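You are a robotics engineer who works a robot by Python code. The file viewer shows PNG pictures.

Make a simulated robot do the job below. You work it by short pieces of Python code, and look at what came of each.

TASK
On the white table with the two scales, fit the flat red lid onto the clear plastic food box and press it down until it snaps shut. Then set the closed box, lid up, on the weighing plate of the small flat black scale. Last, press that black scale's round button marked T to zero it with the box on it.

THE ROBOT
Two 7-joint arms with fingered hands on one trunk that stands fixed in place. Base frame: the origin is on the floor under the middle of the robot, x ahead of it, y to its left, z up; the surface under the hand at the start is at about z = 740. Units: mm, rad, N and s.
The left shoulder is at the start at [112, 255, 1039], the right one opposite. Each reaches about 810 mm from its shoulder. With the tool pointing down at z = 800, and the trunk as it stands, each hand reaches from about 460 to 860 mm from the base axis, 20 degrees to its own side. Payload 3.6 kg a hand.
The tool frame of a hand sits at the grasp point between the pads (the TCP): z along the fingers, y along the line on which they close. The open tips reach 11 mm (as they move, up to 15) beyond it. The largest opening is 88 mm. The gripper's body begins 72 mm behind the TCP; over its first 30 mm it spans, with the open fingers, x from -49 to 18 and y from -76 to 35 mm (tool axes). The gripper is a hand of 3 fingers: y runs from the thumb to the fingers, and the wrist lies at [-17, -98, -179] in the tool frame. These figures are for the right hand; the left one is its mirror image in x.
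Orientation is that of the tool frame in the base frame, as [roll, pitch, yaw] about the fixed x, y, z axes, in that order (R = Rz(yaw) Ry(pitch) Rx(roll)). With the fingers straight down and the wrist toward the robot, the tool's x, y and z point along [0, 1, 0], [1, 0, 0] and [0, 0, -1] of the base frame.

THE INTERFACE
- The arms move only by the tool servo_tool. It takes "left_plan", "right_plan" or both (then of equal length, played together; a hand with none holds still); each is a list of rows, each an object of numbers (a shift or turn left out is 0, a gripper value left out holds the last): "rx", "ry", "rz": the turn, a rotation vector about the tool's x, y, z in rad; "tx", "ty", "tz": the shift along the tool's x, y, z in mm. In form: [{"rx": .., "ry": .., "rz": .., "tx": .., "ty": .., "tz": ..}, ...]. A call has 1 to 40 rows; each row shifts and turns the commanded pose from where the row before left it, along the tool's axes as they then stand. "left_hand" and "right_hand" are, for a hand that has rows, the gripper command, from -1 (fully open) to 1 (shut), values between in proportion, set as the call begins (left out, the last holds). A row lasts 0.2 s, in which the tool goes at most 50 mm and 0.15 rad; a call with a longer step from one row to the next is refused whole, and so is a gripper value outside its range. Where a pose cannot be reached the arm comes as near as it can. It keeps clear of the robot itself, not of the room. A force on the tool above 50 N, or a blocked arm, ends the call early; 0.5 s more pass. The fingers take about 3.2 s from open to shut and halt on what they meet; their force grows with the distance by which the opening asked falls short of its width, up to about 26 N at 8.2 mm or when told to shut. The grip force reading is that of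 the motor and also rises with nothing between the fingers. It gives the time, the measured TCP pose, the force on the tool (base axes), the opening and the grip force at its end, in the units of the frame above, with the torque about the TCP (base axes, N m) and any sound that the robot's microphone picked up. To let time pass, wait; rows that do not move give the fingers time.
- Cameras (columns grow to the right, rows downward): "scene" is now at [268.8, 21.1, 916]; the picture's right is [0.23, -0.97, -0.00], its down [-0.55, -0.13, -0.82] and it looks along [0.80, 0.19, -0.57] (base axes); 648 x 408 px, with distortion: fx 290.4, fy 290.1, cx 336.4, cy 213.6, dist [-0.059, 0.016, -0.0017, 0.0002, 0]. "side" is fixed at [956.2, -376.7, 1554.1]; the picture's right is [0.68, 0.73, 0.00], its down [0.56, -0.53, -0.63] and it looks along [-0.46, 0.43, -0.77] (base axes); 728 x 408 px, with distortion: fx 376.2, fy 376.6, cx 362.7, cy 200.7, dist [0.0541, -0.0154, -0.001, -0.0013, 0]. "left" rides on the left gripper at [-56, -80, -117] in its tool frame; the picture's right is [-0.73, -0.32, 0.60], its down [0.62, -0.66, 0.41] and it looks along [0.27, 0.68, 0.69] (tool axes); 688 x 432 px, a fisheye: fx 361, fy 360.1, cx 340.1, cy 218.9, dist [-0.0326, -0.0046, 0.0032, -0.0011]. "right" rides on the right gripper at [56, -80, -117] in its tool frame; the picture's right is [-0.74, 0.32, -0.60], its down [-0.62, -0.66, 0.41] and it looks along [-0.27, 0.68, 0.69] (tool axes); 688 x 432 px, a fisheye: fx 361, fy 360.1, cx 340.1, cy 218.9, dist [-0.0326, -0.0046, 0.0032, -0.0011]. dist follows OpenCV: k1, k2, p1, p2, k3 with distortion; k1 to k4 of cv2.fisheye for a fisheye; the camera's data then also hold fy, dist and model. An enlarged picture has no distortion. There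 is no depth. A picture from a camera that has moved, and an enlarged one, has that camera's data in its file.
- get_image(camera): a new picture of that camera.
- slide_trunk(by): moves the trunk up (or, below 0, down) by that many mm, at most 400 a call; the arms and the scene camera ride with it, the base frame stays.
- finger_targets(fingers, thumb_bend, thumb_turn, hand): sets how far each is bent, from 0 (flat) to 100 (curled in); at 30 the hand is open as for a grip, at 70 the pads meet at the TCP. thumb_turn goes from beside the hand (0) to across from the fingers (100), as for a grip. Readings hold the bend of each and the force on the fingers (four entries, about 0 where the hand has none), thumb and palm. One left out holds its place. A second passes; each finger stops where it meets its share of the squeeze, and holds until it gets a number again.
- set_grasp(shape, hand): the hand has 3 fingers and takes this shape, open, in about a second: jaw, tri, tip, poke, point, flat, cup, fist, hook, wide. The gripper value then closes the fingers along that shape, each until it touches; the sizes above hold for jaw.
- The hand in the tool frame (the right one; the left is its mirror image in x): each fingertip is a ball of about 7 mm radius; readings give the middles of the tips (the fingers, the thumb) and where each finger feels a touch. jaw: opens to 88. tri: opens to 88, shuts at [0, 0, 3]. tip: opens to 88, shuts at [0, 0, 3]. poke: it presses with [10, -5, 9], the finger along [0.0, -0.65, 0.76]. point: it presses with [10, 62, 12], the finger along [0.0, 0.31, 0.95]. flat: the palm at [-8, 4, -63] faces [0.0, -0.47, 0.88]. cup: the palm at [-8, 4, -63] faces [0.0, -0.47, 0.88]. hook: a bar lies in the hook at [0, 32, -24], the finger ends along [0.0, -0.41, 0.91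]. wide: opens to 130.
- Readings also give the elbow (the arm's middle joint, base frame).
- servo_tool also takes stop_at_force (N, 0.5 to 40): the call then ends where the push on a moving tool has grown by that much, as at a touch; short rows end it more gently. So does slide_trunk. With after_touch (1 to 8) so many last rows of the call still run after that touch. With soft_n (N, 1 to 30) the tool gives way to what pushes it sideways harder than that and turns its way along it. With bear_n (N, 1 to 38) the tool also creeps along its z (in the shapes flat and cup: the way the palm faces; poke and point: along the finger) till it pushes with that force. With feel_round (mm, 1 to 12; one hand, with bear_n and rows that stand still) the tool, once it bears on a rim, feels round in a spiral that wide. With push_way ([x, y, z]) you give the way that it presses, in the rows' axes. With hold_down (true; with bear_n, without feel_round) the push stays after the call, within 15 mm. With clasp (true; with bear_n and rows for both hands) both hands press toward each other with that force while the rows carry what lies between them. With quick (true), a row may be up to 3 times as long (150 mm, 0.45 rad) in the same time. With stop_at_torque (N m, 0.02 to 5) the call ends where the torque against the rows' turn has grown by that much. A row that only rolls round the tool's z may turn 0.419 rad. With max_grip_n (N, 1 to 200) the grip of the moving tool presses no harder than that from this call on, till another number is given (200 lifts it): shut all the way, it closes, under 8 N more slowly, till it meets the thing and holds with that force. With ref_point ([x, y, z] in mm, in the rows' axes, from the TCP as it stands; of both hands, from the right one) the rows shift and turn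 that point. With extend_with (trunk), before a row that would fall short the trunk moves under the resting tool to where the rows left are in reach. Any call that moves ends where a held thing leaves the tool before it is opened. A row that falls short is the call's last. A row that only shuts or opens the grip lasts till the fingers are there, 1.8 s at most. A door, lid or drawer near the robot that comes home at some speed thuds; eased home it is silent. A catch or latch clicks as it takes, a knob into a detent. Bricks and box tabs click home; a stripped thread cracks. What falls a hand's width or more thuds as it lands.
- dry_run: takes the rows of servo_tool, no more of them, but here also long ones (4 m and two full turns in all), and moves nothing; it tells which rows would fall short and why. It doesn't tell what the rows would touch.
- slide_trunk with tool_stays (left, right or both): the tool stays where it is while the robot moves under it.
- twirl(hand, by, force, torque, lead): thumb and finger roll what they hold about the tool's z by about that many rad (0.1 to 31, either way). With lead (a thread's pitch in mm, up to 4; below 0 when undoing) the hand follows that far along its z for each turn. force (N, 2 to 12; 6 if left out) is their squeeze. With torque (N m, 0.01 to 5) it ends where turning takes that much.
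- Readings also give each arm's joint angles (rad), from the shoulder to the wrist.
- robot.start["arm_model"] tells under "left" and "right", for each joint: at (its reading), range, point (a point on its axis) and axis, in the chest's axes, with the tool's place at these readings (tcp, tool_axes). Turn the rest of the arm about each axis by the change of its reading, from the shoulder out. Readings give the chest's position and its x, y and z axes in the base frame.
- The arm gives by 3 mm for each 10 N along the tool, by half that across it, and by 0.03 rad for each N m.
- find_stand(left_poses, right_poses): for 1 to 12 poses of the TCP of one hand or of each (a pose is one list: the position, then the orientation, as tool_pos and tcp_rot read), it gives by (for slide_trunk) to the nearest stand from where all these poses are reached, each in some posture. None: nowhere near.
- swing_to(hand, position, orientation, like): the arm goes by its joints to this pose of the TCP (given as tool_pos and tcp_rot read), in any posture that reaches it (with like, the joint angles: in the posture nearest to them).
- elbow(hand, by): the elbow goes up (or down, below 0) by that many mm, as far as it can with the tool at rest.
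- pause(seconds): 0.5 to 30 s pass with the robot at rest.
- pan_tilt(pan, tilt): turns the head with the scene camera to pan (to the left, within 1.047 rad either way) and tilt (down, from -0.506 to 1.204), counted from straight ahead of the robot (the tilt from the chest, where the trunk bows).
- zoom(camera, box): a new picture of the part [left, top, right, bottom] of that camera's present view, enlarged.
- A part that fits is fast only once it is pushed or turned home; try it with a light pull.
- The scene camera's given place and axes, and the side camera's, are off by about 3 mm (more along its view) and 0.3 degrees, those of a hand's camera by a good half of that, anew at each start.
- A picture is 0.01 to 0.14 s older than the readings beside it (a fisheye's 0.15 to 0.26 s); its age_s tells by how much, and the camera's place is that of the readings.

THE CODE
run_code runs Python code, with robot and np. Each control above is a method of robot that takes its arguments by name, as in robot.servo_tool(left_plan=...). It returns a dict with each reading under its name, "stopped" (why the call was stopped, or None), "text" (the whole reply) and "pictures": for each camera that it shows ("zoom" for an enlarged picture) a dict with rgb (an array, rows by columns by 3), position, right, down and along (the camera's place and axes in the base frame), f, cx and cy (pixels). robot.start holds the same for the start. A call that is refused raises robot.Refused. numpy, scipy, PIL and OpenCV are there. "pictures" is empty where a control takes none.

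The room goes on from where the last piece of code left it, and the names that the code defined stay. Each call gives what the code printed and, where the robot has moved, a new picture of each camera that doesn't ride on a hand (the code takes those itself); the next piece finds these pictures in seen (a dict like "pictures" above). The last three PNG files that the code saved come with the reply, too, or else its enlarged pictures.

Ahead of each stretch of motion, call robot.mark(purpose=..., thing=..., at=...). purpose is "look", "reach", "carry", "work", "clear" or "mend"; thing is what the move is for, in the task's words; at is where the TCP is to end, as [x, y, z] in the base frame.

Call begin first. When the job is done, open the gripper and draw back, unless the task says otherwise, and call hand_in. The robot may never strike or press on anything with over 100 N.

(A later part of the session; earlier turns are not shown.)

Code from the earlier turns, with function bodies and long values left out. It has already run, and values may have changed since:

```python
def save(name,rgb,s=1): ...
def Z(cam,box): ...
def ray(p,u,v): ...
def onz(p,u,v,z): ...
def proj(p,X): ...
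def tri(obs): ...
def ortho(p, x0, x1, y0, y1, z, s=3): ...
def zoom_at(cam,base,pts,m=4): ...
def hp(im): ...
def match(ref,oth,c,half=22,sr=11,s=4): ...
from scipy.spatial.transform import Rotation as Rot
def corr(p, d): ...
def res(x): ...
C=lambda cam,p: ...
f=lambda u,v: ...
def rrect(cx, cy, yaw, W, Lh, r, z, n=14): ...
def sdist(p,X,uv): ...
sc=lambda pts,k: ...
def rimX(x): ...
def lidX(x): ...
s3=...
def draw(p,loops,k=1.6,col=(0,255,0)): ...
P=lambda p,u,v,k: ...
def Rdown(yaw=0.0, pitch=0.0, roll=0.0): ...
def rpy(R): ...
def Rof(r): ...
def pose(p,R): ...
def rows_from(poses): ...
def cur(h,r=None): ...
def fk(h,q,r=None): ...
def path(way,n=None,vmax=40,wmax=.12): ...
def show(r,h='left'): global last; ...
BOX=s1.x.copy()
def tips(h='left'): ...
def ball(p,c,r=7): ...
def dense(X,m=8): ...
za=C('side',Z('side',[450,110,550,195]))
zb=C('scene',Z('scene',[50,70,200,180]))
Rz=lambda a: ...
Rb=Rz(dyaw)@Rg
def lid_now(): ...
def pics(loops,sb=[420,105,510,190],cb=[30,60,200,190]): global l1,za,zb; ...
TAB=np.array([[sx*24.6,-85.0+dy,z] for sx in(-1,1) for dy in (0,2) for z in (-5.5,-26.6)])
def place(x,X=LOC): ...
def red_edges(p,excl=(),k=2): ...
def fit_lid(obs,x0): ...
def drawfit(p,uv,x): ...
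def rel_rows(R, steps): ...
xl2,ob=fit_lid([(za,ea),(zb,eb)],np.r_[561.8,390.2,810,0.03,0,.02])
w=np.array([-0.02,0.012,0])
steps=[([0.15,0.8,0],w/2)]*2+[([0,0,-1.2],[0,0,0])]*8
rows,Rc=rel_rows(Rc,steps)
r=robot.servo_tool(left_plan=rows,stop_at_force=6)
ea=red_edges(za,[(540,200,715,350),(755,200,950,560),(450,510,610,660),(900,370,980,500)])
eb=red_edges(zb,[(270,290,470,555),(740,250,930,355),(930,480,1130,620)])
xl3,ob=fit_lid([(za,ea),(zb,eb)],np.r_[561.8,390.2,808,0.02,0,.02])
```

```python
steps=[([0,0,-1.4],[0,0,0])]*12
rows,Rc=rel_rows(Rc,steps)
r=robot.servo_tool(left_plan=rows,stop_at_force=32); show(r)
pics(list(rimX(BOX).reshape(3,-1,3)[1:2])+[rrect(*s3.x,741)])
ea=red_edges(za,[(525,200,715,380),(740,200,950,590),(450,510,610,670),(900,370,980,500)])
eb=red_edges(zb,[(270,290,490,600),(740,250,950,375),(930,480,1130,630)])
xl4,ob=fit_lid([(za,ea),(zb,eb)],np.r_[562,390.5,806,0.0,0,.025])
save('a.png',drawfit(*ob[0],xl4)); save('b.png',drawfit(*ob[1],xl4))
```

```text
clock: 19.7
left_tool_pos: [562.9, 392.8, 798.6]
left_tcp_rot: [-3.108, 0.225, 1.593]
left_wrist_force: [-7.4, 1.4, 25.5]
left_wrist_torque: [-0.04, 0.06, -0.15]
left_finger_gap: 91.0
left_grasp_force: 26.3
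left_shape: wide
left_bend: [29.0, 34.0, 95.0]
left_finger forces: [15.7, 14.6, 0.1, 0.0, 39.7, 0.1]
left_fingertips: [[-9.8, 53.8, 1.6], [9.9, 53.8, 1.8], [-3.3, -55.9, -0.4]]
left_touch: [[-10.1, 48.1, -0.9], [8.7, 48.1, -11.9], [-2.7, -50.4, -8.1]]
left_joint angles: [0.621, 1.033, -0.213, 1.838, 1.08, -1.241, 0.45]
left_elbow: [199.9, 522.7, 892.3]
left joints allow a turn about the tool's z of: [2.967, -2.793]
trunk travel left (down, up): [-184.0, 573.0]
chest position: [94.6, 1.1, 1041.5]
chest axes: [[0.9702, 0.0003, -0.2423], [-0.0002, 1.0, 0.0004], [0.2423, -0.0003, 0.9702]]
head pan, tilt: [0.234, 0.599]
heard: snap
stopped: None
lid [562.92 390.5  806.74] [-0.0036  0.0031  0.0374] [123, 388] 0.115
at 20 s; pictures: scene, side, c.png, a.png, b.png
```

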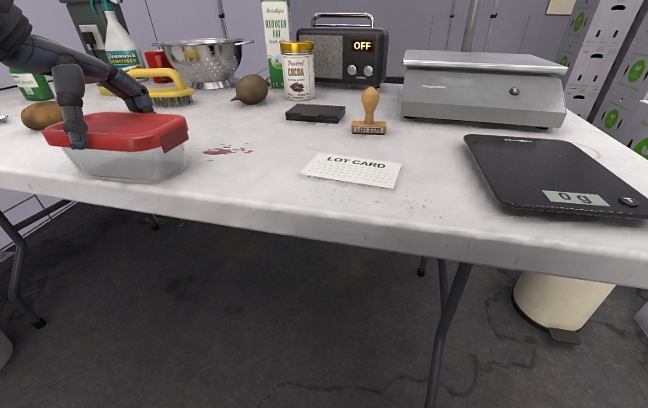

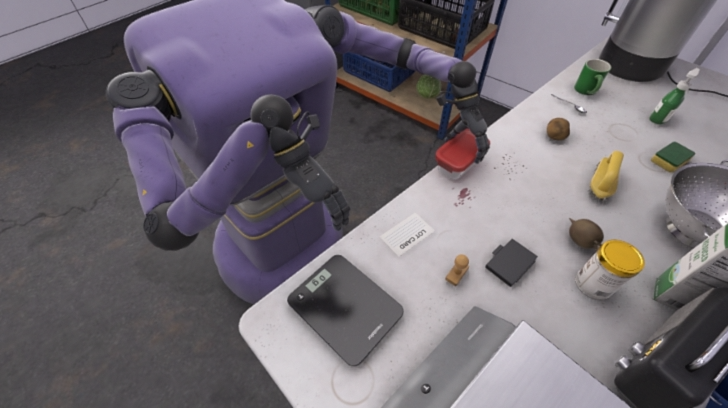

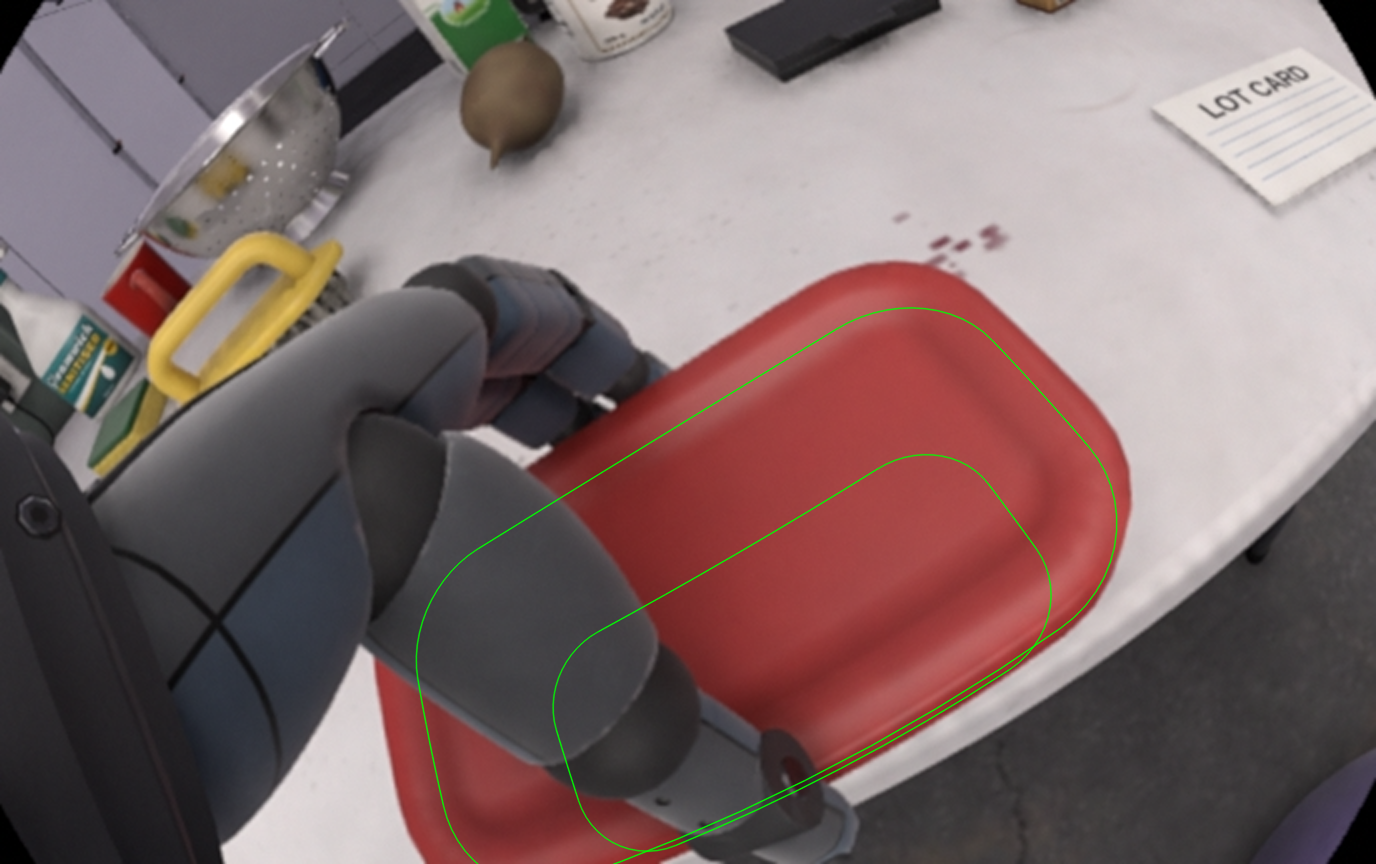

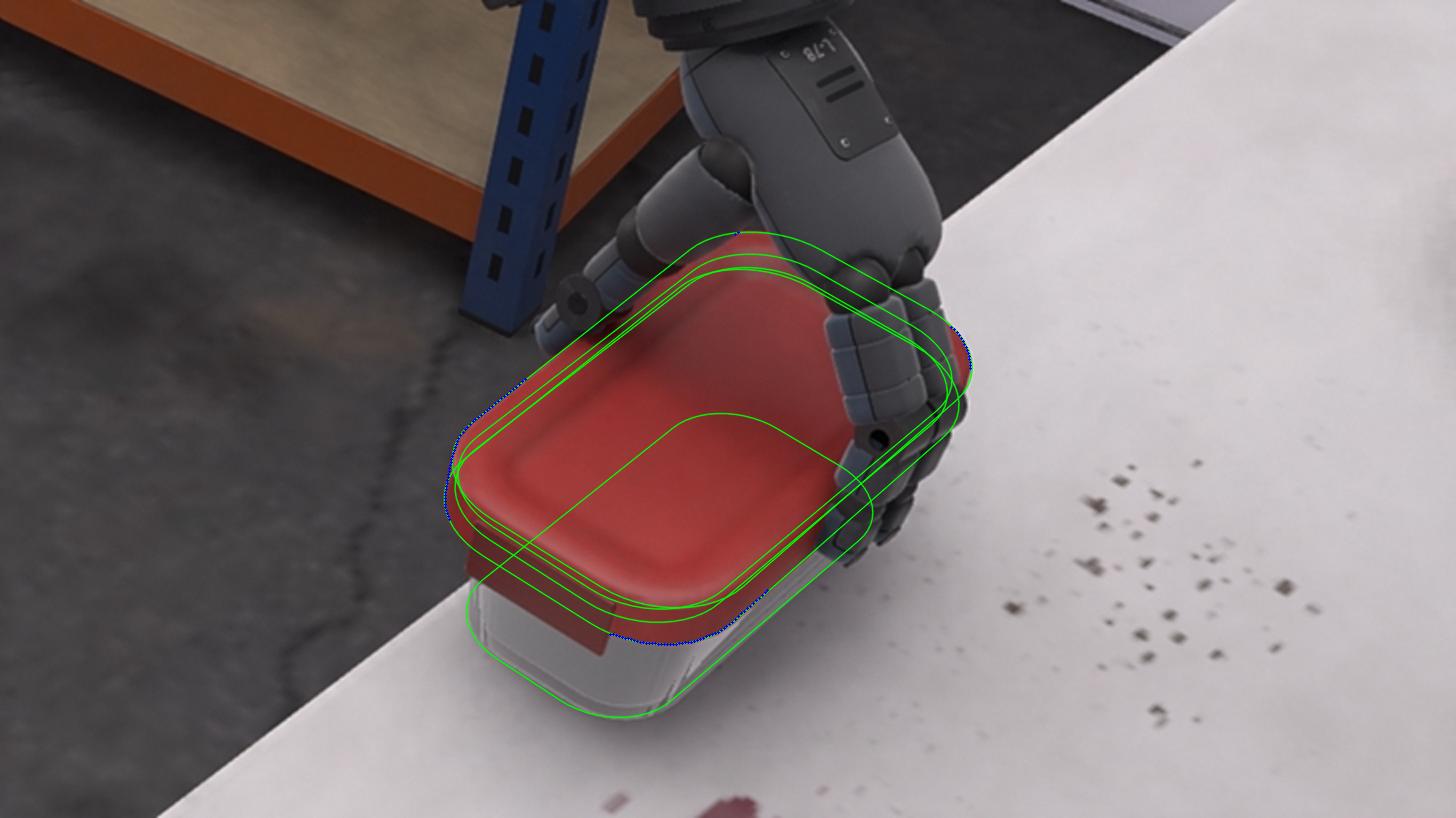

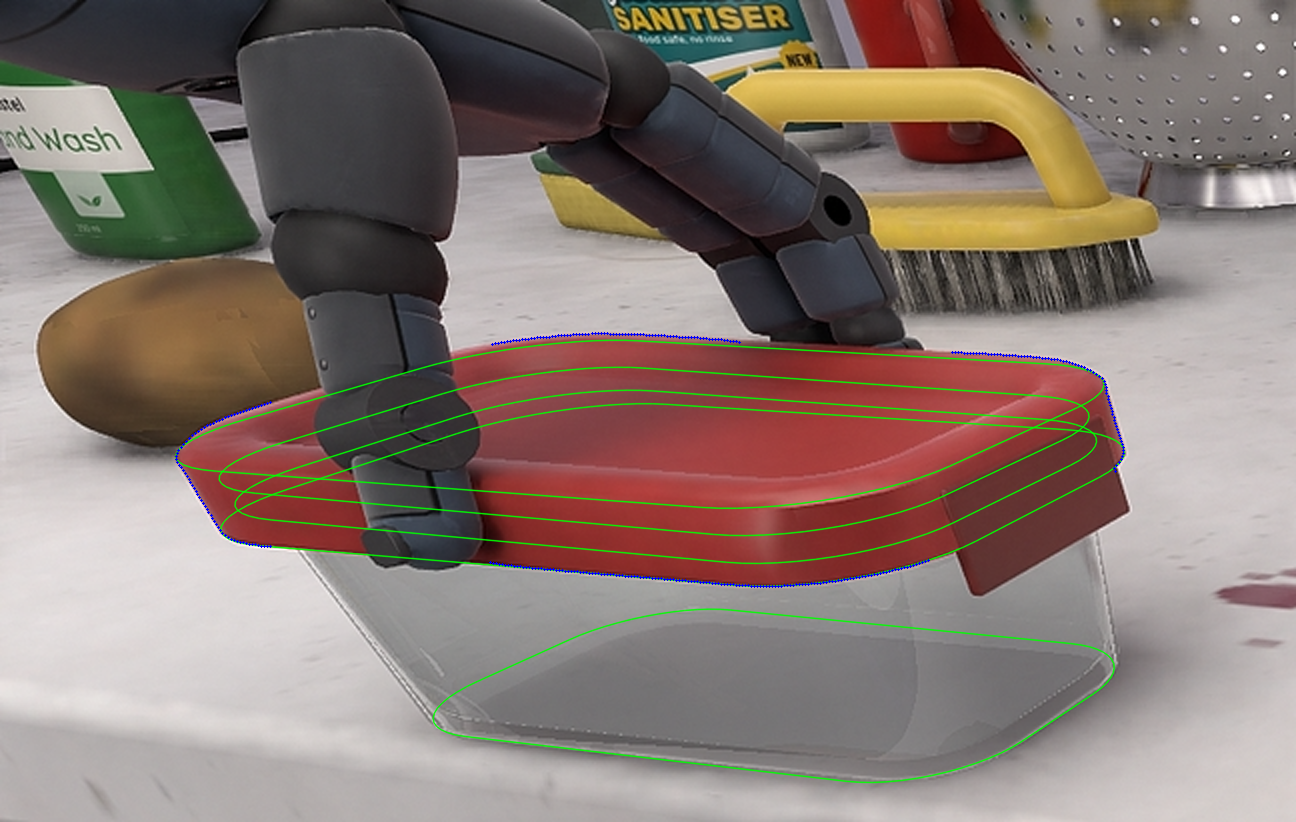

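```python
robot.mark(purpose='work',thing='flat red lid (light pull)',at=[562.,392.,818.])
steps=[([0,0,d],[0,0,0]) for d in (4,6,6,6,6,4,2)]
rows,Rc=rel_rows(Rc,steps)
r=robot.servo_tool(left_plan=rows); show(r)
pics([rrect(*s3.x,741)])
ea=red_edges(za,[(535,160,730,340),(770,160,965,540),(455,470,625,640)])
eb=red_edges(zb,[(215,230,430,490),(715,150,900,300),(895,400,1110,550)])
xl5,ob=fit_lid([(za,ea),(zb,eb)],np.r_[cur('left')[0]+[0,-1,7],0.0,0,.03])
BASEL=rrect(0,0,0,*s3.x[3:],741-806.7)
save('a.png',draw(za,list(place(xl5).reshape(3,-1,3)[1:])+[place(xl5,BASEL)],2)); save('b.png',draw(zb,list(place(xl5).reshape(3,-1,3)[1:])+[place(xl5,BASEL)],2))
print(robot.dry_run(left_plan=[{'tx':0}],right_plan=[{'tx':0}])['text'],tips(),tips('right'),rpy(Rc))
```

```text
clock: 21.4
left_tool_pos: [563.3, 392.4, 817.7]
left_tcp_rot: [-3.094, 0.223, 1.602]
left_wrist_force: [-0.7, -0.2, -1.0]
left_wrist_torque: [-0.01, 0.0, -0.01]
left_finger_gap: 84.8
left_grasp_force: 25.9
left_shape: wide
left_bend: [28.0, 35.0, 95.0]
left_finger forces: [16.1, 17.1, 0.1, 0.1, 31.1, 0.0]
left_fingertips: [[-10.0, 53.6, 2.7], [9.7, 54.5, 2.2], [-3.2, -54.7, -0.3]]
left_touch: [[-9.4, 48.9, -0.5], [9.4, 48.0, -11.4], [-2.9, -48.5, -5.1]]
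left_joint angles: [0.665, 1.051, -0.208, 1.862, 1.107, -1.302, 0.476]
left_elbow: [205.5, 519.1, 904.4]
left joints allow a turn about the tool's z of: [2.967, -2.793]
trunk travel left (down, up): [-184.0, 573.0]
chest position: [97.8, 1.9, 1042.2]
chest axes: [[0.9694, -0.0002, -0.2454], [0.0, 1.0, -0.0009], [0.2454, 0.0009, 0.9694]]
head pan, tilt: [0.234, 0.599]
stopped: None
lid [562.9  389.98 824.01] [-0.0087 -0.0012  0.0487] [137, 426] 0.149
every row is in reach
left fingertips at the last pose, as now bent (base frame): [[617.0, 383.0, 815.0], [617.0, 402.0, 810.0], [508.0, 388.0, 820.0]]
right fingertips at the last pose, as now bent (base frame): [[611.0, -103.0, 959.0], [611.0, -123.0, 959.0], [509.0, -113.0, 961.0]] [[617.02531956 383.15887772 814.79454016]
 [617.34509427 402.49144478 810.88307053]
 [508.78014107 388.2180524  821.2378379 ]] [[ 613.30262349 -103.34411691  958.20854316]
 [ 613.3869357  -123.04418061  958.2280839 ]
 [ 510.69737245 -113.06074438  959.88174662]] [-3.092966811083781, 0.22182819686891064, 1.6002031428461152]
at 21 s; pictures: scene, side, c.png, a.png, b.png
```

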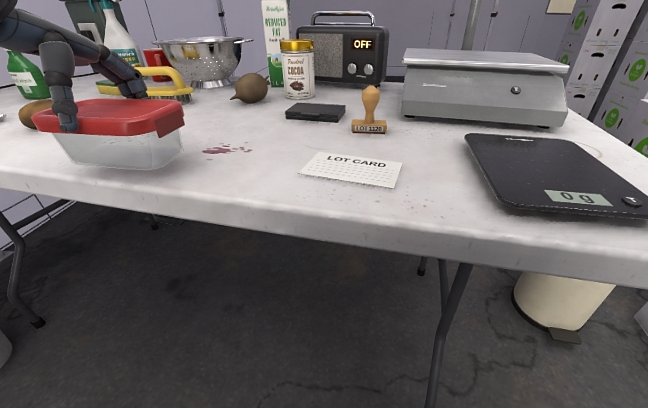

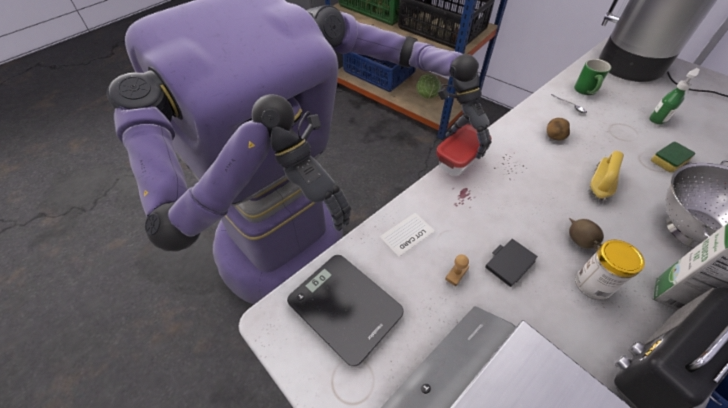

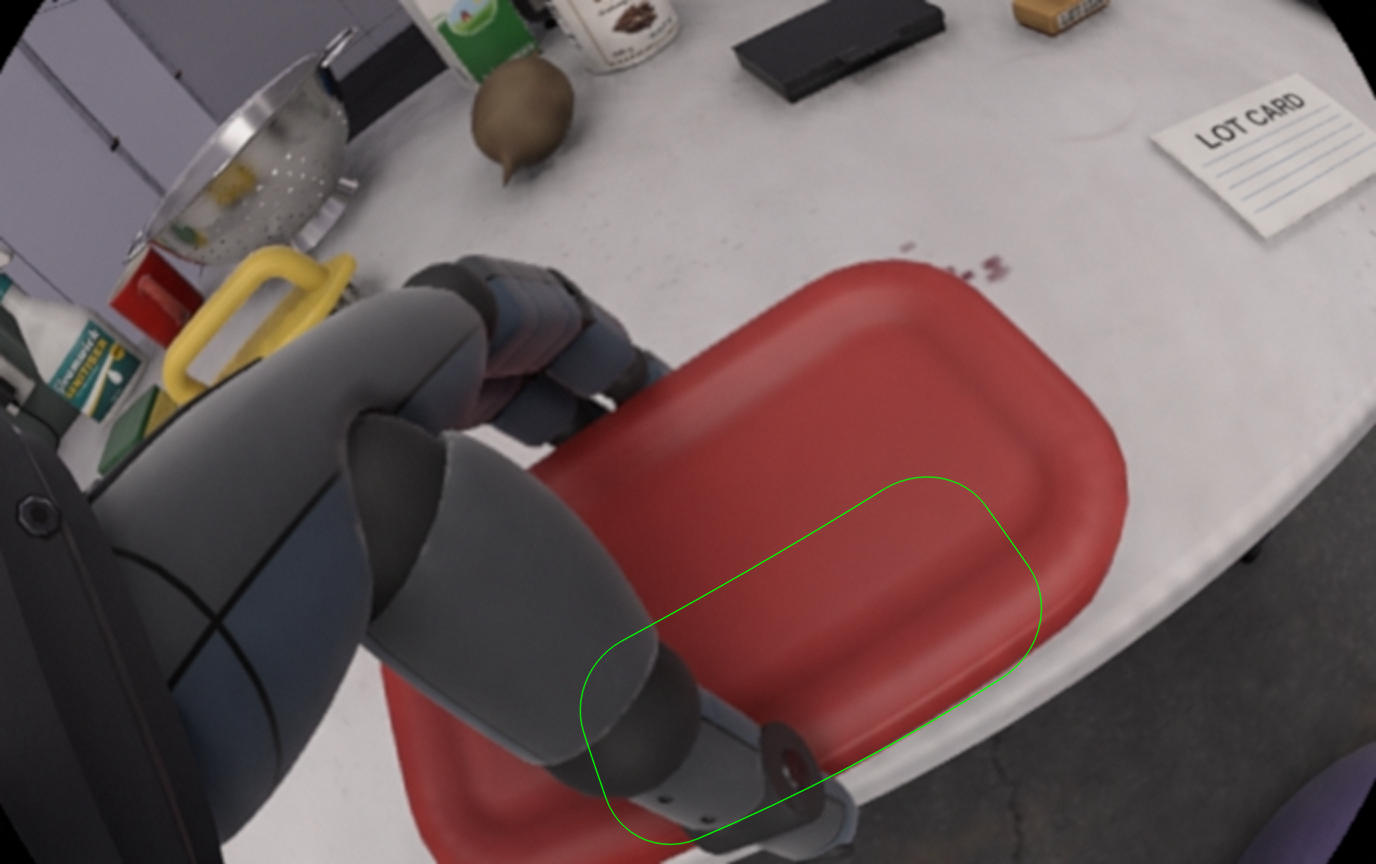

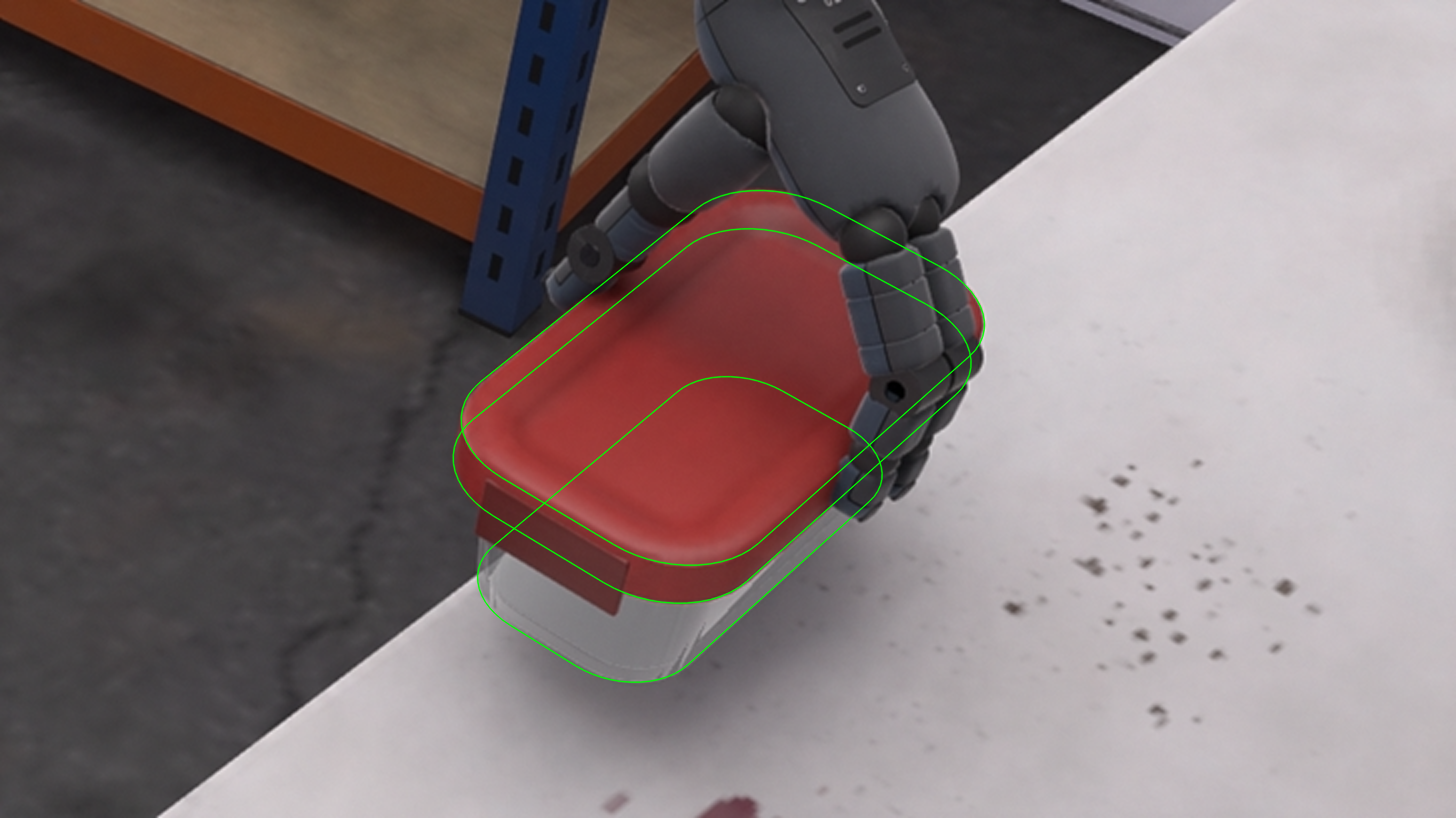

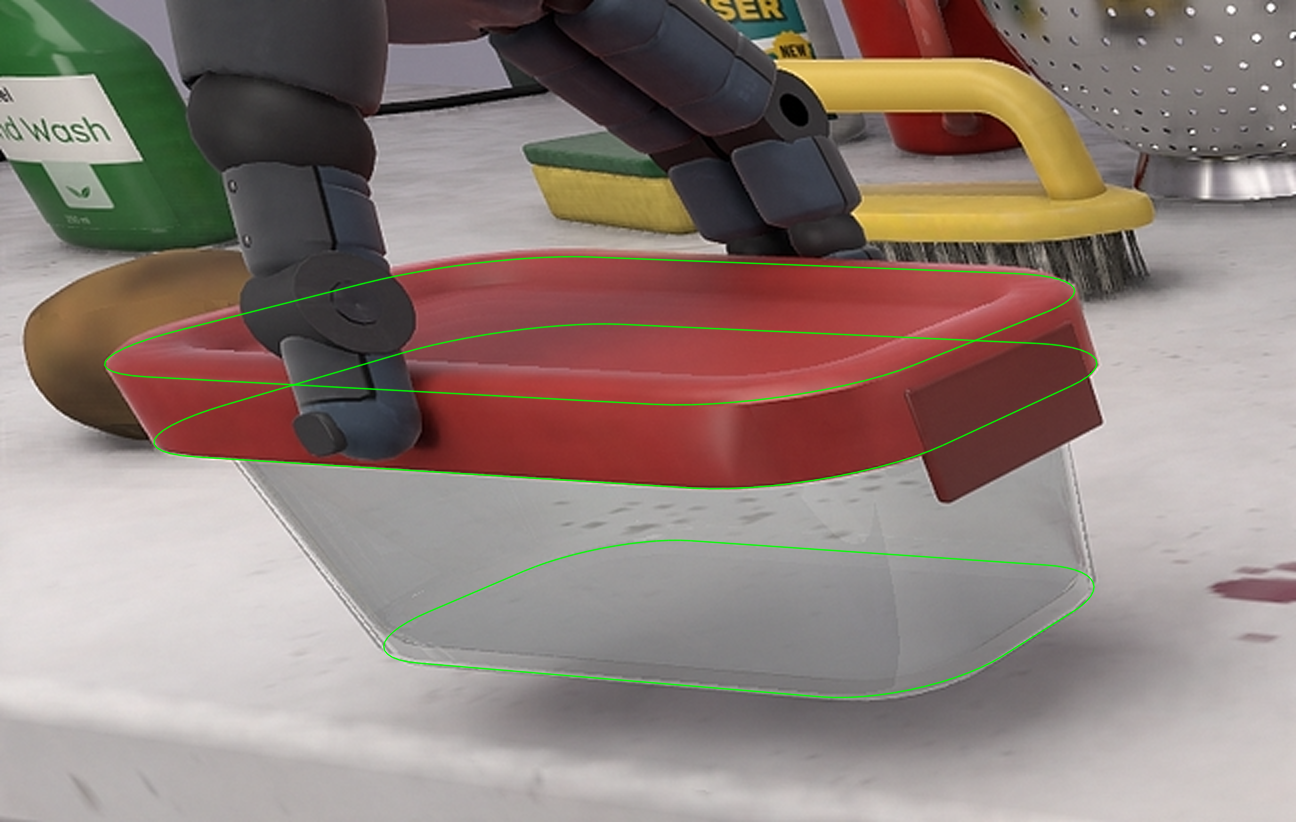

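```python
pL=np.array([562.9,392.1,817.2])   # commanded
off=np.array([*(xl5[:2]-pL[:2]),0])
pR=np.array([560.2,-112.6,962.2]); RR=Rdown()
Wr=np.array([515,-320,860.])
def plan(byaw,tgt,Wr=Wr):
    dy=byaw-xl5[5]; Re=Rz(dy)@Rot.from_rotvec([0.005,0,0]).as_matrix()@Rc
    E=np.array([*tgt,829.])-Rz(dy)@off
    Lp=path([(pL,Rc),([576,335,838],Rc),([625,115,846],Rz(dy*.6)@Rc),([667,-95,842],Re),(E,Re)],vmax=42)
    n=len(Lp)-1; m=int(n*.55)
    Rp_=path([(pR,RR),(Wr,RR)],n=m); Rp_+= [Rp_[-1]]*(n-m)
    return Lp,Rp_,E,Re
for byaw in (0.066,0,-0.1,-0.2):
  for tgt in ((678,-163),(684,-169)):
    Lp,Rp_,E,Re=plan(byaw,tgt)
    r=robot.dry_run(left_plan=rows_from(Lp+[(E+[0,0,-14],Re),(E+[-5,10,25],Re)]),right_plan=rows_from(Rp_+[Rp_[-1]]*2))
    print(byaw,tgt,len(Lp),r['text'].split('\n')[0][:200])
print(robot.dry_run(right_plan=rows_from([(pR,RR),(Wr,RR),([527,-234,800],RR),([527,-234,768],RR)]))['text'])
save('dummy.png',np.zeros((4,4,3)))
```

```text
0.066 (678, -163) 26 every row is in reach
0.066 (684, -169) 27 left hand would fall short: row 25, 26 (row 25: joint 2 at its end (1 is at the shoulder); short by 7.0 mm and 0.0 rad; the last pose is in reach with the trunk moved by -100.0 mm; with extend_with th
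0 (678, -163) 26 every row is in reach
0 (684, -169) 27 left hand would fall short: row 25, 26 (row 25: joint 2 at its end (1 is at the shoulder); short by 6.0 mm and 0.0 rad; the last pose is in reach with the trunk moved by -150.0 mm; with extend_with th
-0.1 (678, -163) 26 every row is in reach
-0.1 (684, -169) 27 left hand would fall short: row 25, 26 (row 25: joint 2 at its end (1 is at the shoulder); short by 5.0 mm and 0.0 rad; the last pose is in reach with the trunk moved by -150.0 mm; with extend_with th
-0.2 (678, -163) 26 every row is in reach
-0.2 (684, -169) 27 left hand would fall short: row 25, 27 (row 25: joint 2 at its end (1 is at the shoulder); short by 6.0 mm and 0.0 rad; the last pose is in reach with the trunk moved by -150.0 mm; with extend_with th
every row is in reach
right fingertips at the last pose, as now bent (base frame): [[578.0, -224.0, 765.0], [578.0, -244.0, 765.0], [476.0, -234.0, 767.0]]
at 21 s; pictures: scene, side
```

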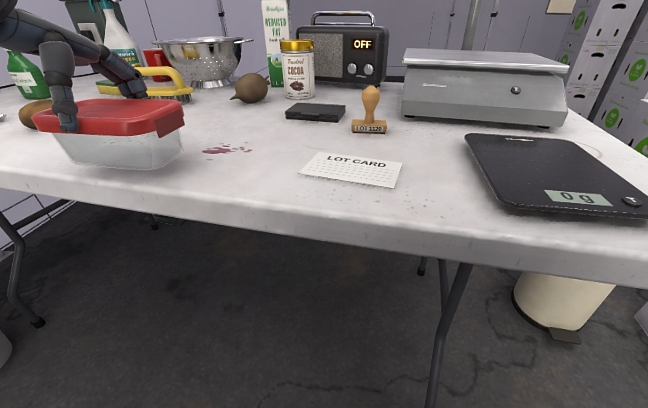

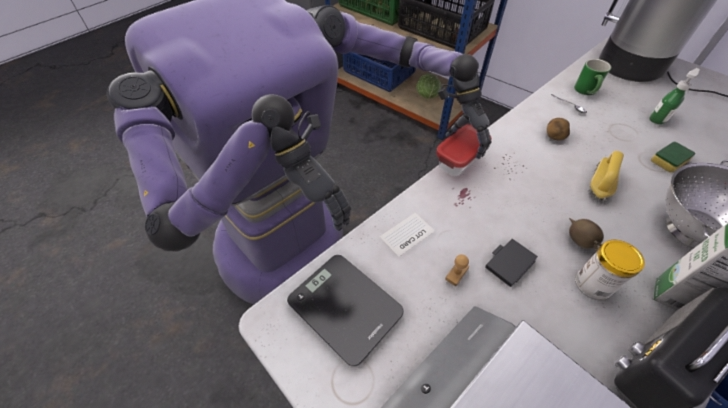

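```python
Lp,Rp_,E,Re=plan(0.04,(675,-161))
print(np.array([q[0] for q in Lp]).round(0)[:,2])
robot.mark(purpose='carry',thing='closed food box',at=[float(E[0]),float(E[1]),818.])
r=robot.servo_tool(left_plan=rows_from(Lp),right_plan=rows_from(Rp_)); show(r,'both')
Rc=Re
PLATE=rrect(669.5,-164,.066,218,168,20,757.3)
pics([PLATE],sb=[270,235,430,380],cb=[440,70,648,235])
```

```text
[817. 819. 821. 824. 828. 833. 838. 844. 847. 849. 850. 848. 847. 846.
 846. 847. 848. 847. 845. 842. 838. 836. 833. 831. 830. 829.]
clock: 27.5
left_tool_pos: [675.9, -158.0, 831.3]
left_tcp_rot: [-3.089, 0.219, 1.595]
left_wrist_force: [0.2, -0.3, -2.0]
left_wrist_torque: [0.01, 0.01, 0.01]
left_finger_gap: 90.6
left_grasp_force: 25.7
left_shape: wide
left_bend: [28.0, 35.0, 95.0]
left_finger forces: [15.7, 16.2, 0.0, 0.0, 29.7, 0.0]
left_fingertips: [[-10.0, 53.6, 2.7], [9.7, 54.5, 2.2], [-3.2, -54.7, -0.3]]
left_touch: [[-9.9, 49.1, -0.9], [9.4, 48.2, -11.8], [-2.7, -48.6, -4.9]]
left_joint angles: [1.67, -0.365, -1.342, 0.613, 0.848, -1.131, 1.129]
left_elbow: [393.2, 115.9, 1004.3]
right_tool_pos: [515.8, -318.7, 859.5]
right_tcp_rot: [-3.14, -0.001, 1.57]
right_wrist_force: [0.5, 0.3, -0.1]
right_wrist_torque: [0.0, 0.03, 0.0]
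right_finger_gap: 87.8
right_grasp_force: 0.1
right_shape: jaw
right_bend: [30.0, 30.0, 97.0]
right_finger forces: [0.1, 0.0, 0.0, 0.0, 0.0, 0.0]
right_fingertips: [[9.6, 51.4, 3.1], [-10.1, 51.5, 3.1], [-0.2, -51.2, 1.6]]
right_joint angles: [1.244, 1.257, -0.913, 2.255, 0.99, -1.37, 0.937]
right_elbow: [222.0, -542.6, 989.6]
left joints allow a turn about the tool's z of: [0.873, 0.0]
right joints allow a turn about the tool's z of: [2.269, -3.84]
trunk travel left (down, up): [-184.0, 573.0]
chest position: [97.8, -1.4, 1041.8]
chest axes: [[0.9693, 0.0003, -0.2459], [0.0, 1.0, 0.0015], [0.2459, -0.0014, 0.9693]]
head pan, tilt: [0.234, 0.599]
stopped: None
at 28 s; pictures: scene, side, a.png, b.png, c.png
```

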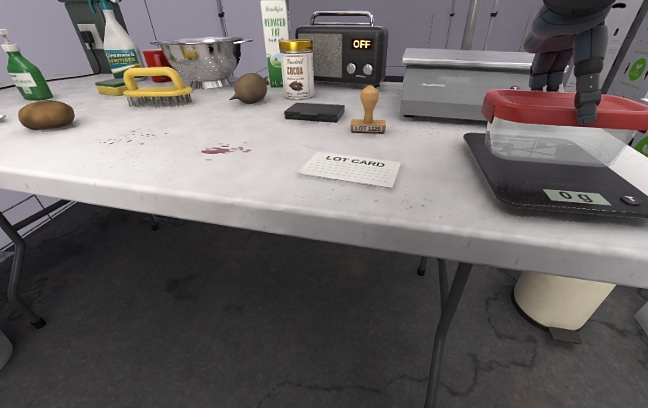

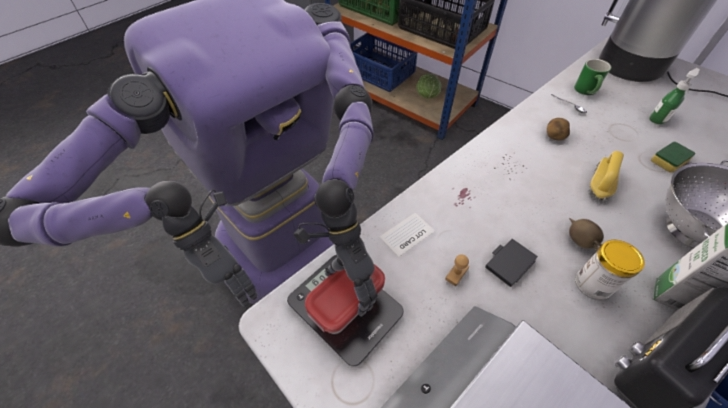

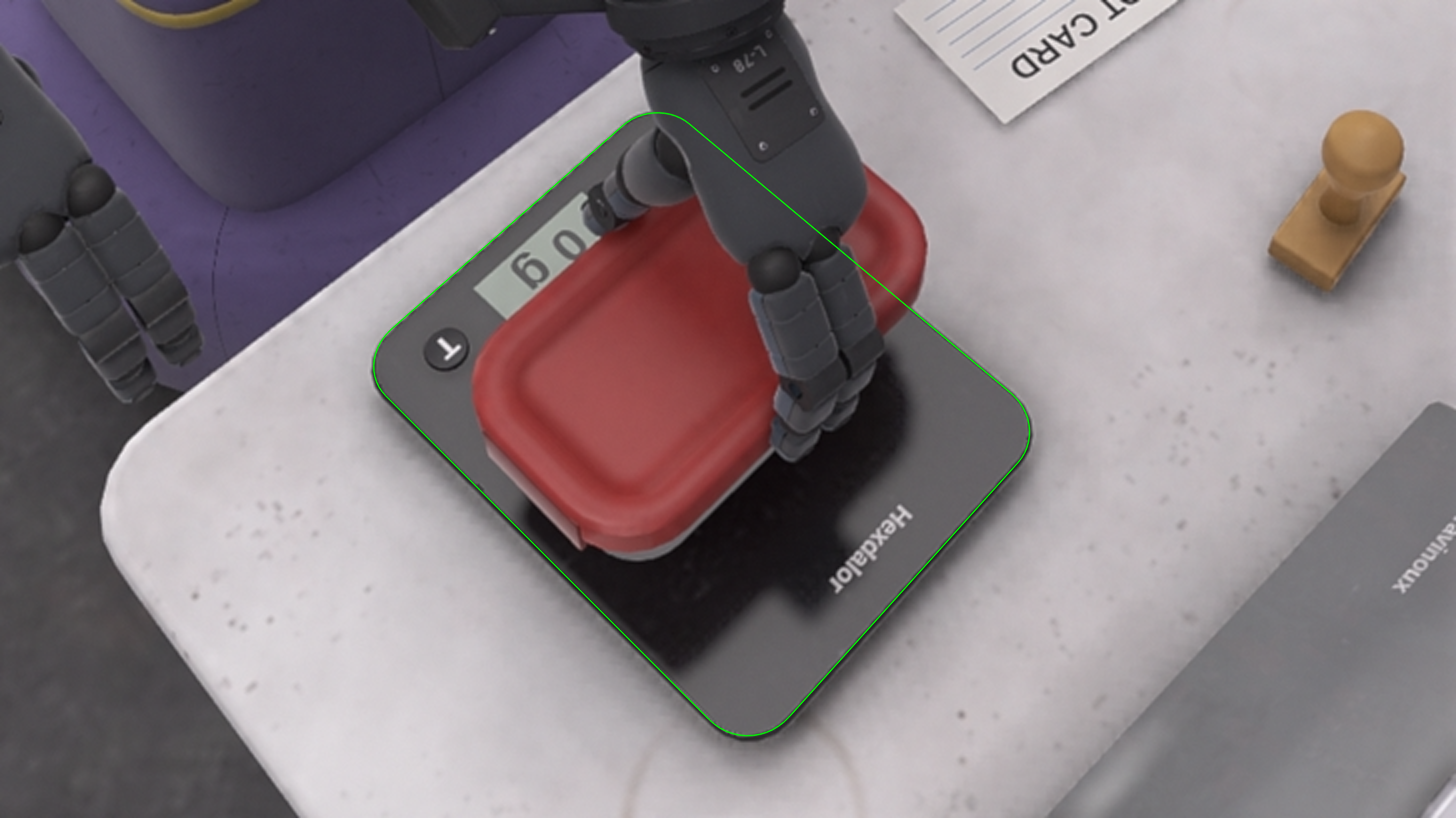

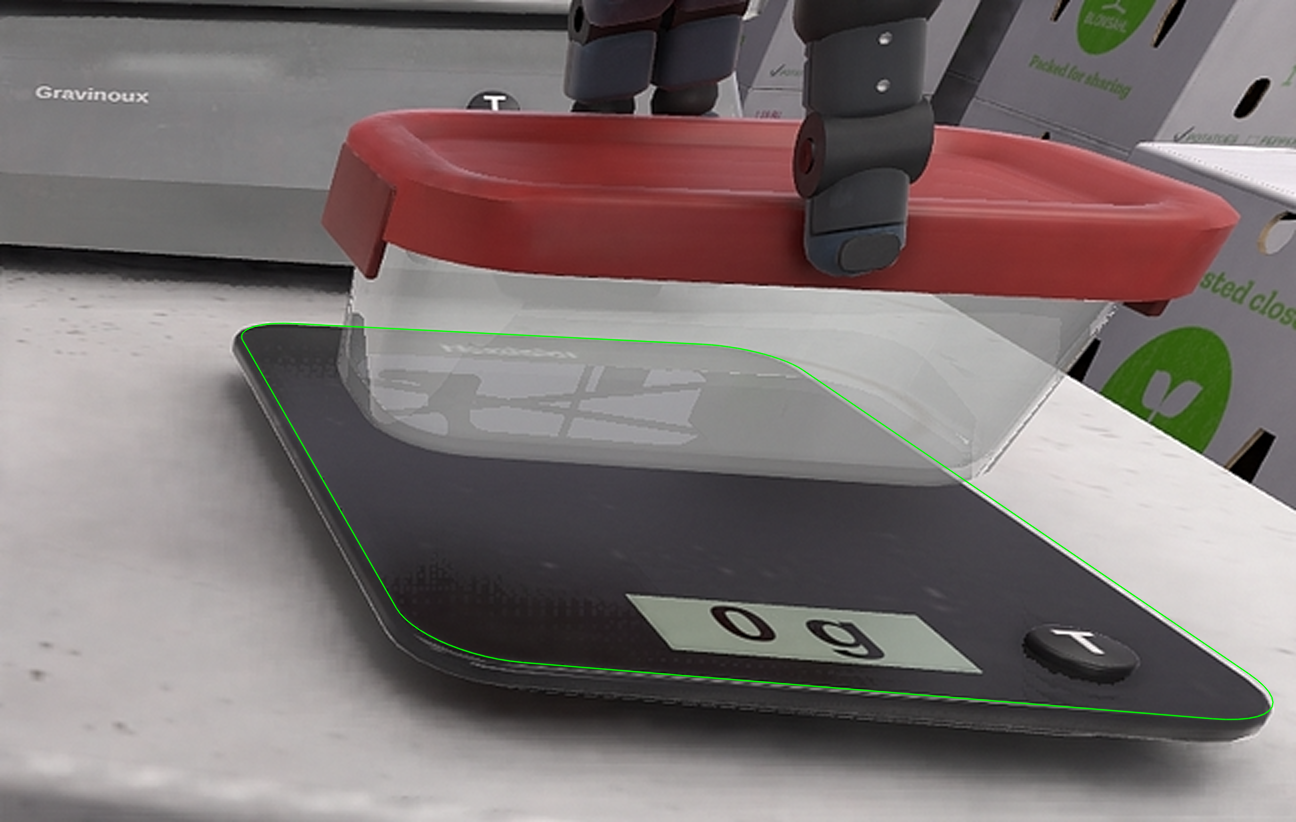

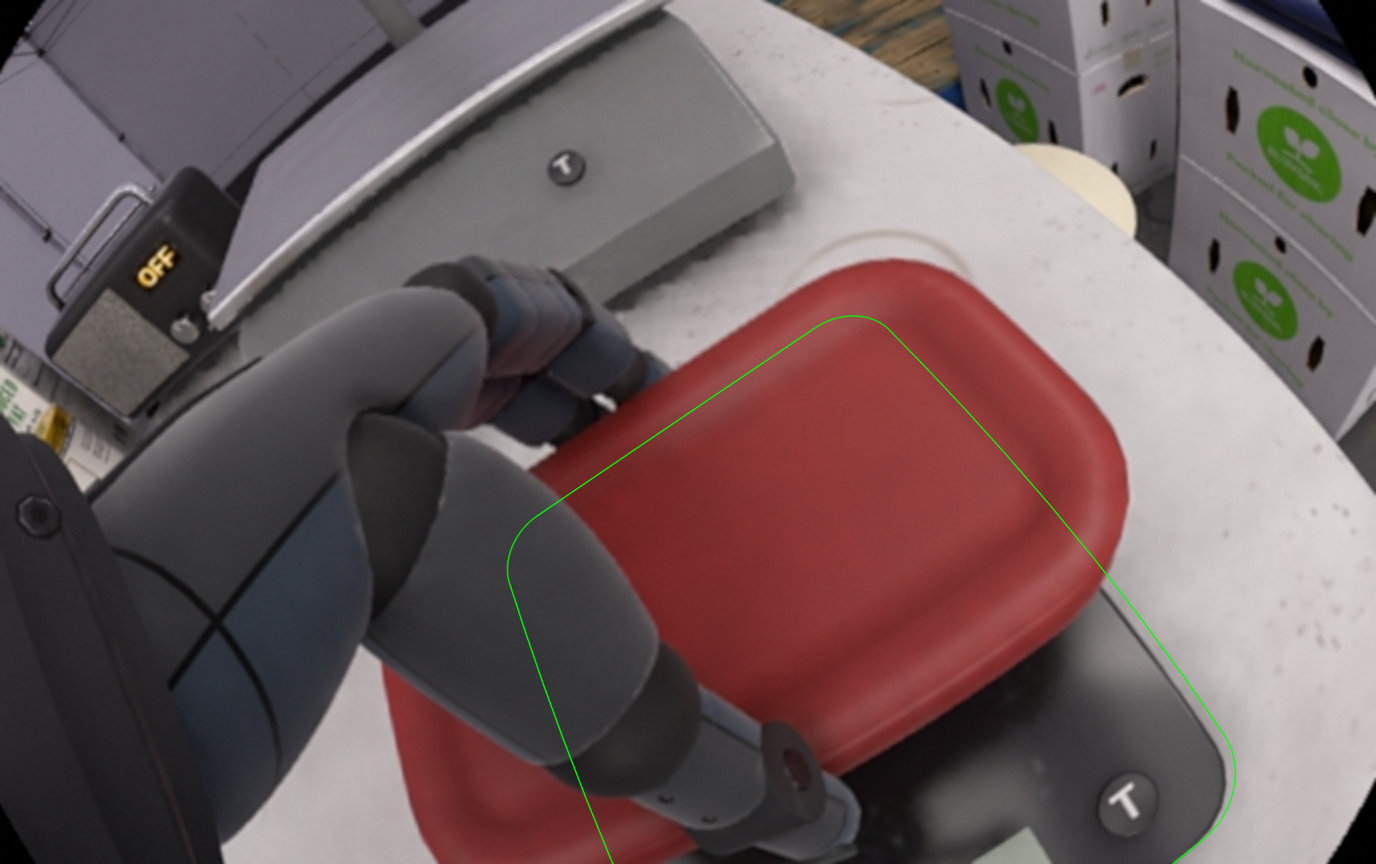

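```python
ea=red_edges(za,[(580,150,868,245),(690,200,890,470),(480,430,590,555)])
eb=red_edges(zb,[(315,135,400,285),(560,90,940,280),(1110,295,1175,320)])
xl6,ob=fit_lid([(za,ea),(zb,eb)],np.r_[675,-161,837,0.0,0,.04])
assert abs(xl6[1]+163)<7 and np.linalg.norm(xl6[3:5])<.04
gap=xl6[2]-67.4-757.3; print('gap',gap)
steps=[([0,0,-(gap-3)/3],[0,0,0])]*3+[([0,0,-1.3],[0,0,0])]*7
rows,Rc=rel_rows(Rc,steps)
r=robot.servo_tool(left_plan=rows,stop_at_force=2.5); show(r)
pics([PLATE],sb=[270,235,430,380],cb=[440,70,648,235])
ea=red_edges(za,[(580,150,868,265),(690,200,890,490),(480,440,590,570)])
eb=red_edges(zb,[(305,165,400,325),(550,120,930,330),(1080,335,1175,370)])
xl7,ob=fit_lid([(za,ea),(zb,eb)],np.r_[xl6[:2],825,0.0,0,.04])
```

```text
lid [ 674.36 -161.48  836.93] [-0.0003  0.0118  0.0607] [177, 401] 0.255
gap 12.229208157938842
clock: 29.6
left_tool_pos: [674.0, -160.0, 819.1]
left_tcp_rot: [-3.091, 0.22, 1.591]
left_wrist_force: [-0.2, 0.0, -0.2]
left_wrist_torque: [0.04, -0.01, 0.01]
left_finger_gap: 90.7
left_grasp_force: 26.4
left_shape: wide
left_bend: [28.0, 35.0, 95.0]
left_finger forces: [15.9, 16.4, 0.0, 0.1, 30.2, 0.0]
left_fingertips: [[-10.0, 53.6, 2.7], [9.7, 54.5, 2.2], [-3.2, -54.7, -0.3]]
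left_touch: [[-10.7, 49.4, -0.5], [8.6, 48.3, -12.0], [-2.8, -49.0, -5.2]]
left_joint angles: [1.672, -0.372, -1.412, 0.59, 0.899, -1.089, 1.143]
left_elbow: [394.2, 113.7, 1002.0]
left joints allow a turn about the tool's z of: [0.873, 0.0]
trunk travel left (down, up): [-184.0, 573.0]
chest position: [97.5, -1.4, 1042.0]
chest axes: [[0.9694, 0.0004, -0.2455], [0.0, 1.0, 0.0016], [0.2455, -0.0015, 0.9694]]
head pan, tilt: [0.234, 0.599]
stopped in row 8 (left hand): the force on the tool changed by as much as was asked; the commanded pose now lies on the row's line, as far along as the tool got
stopped: stopped in row 8 (left hand): the force on the tool changed by as much as was asked; the commanded pose now lies on the row's line, as far along as the tool got
lid [ 674.37 -162.5   825.24] [0.0021 0.0107 0.0567] [171, 384] 0.223
at 30 s; pictures: scene, side, a.png, b.png, c.png
```

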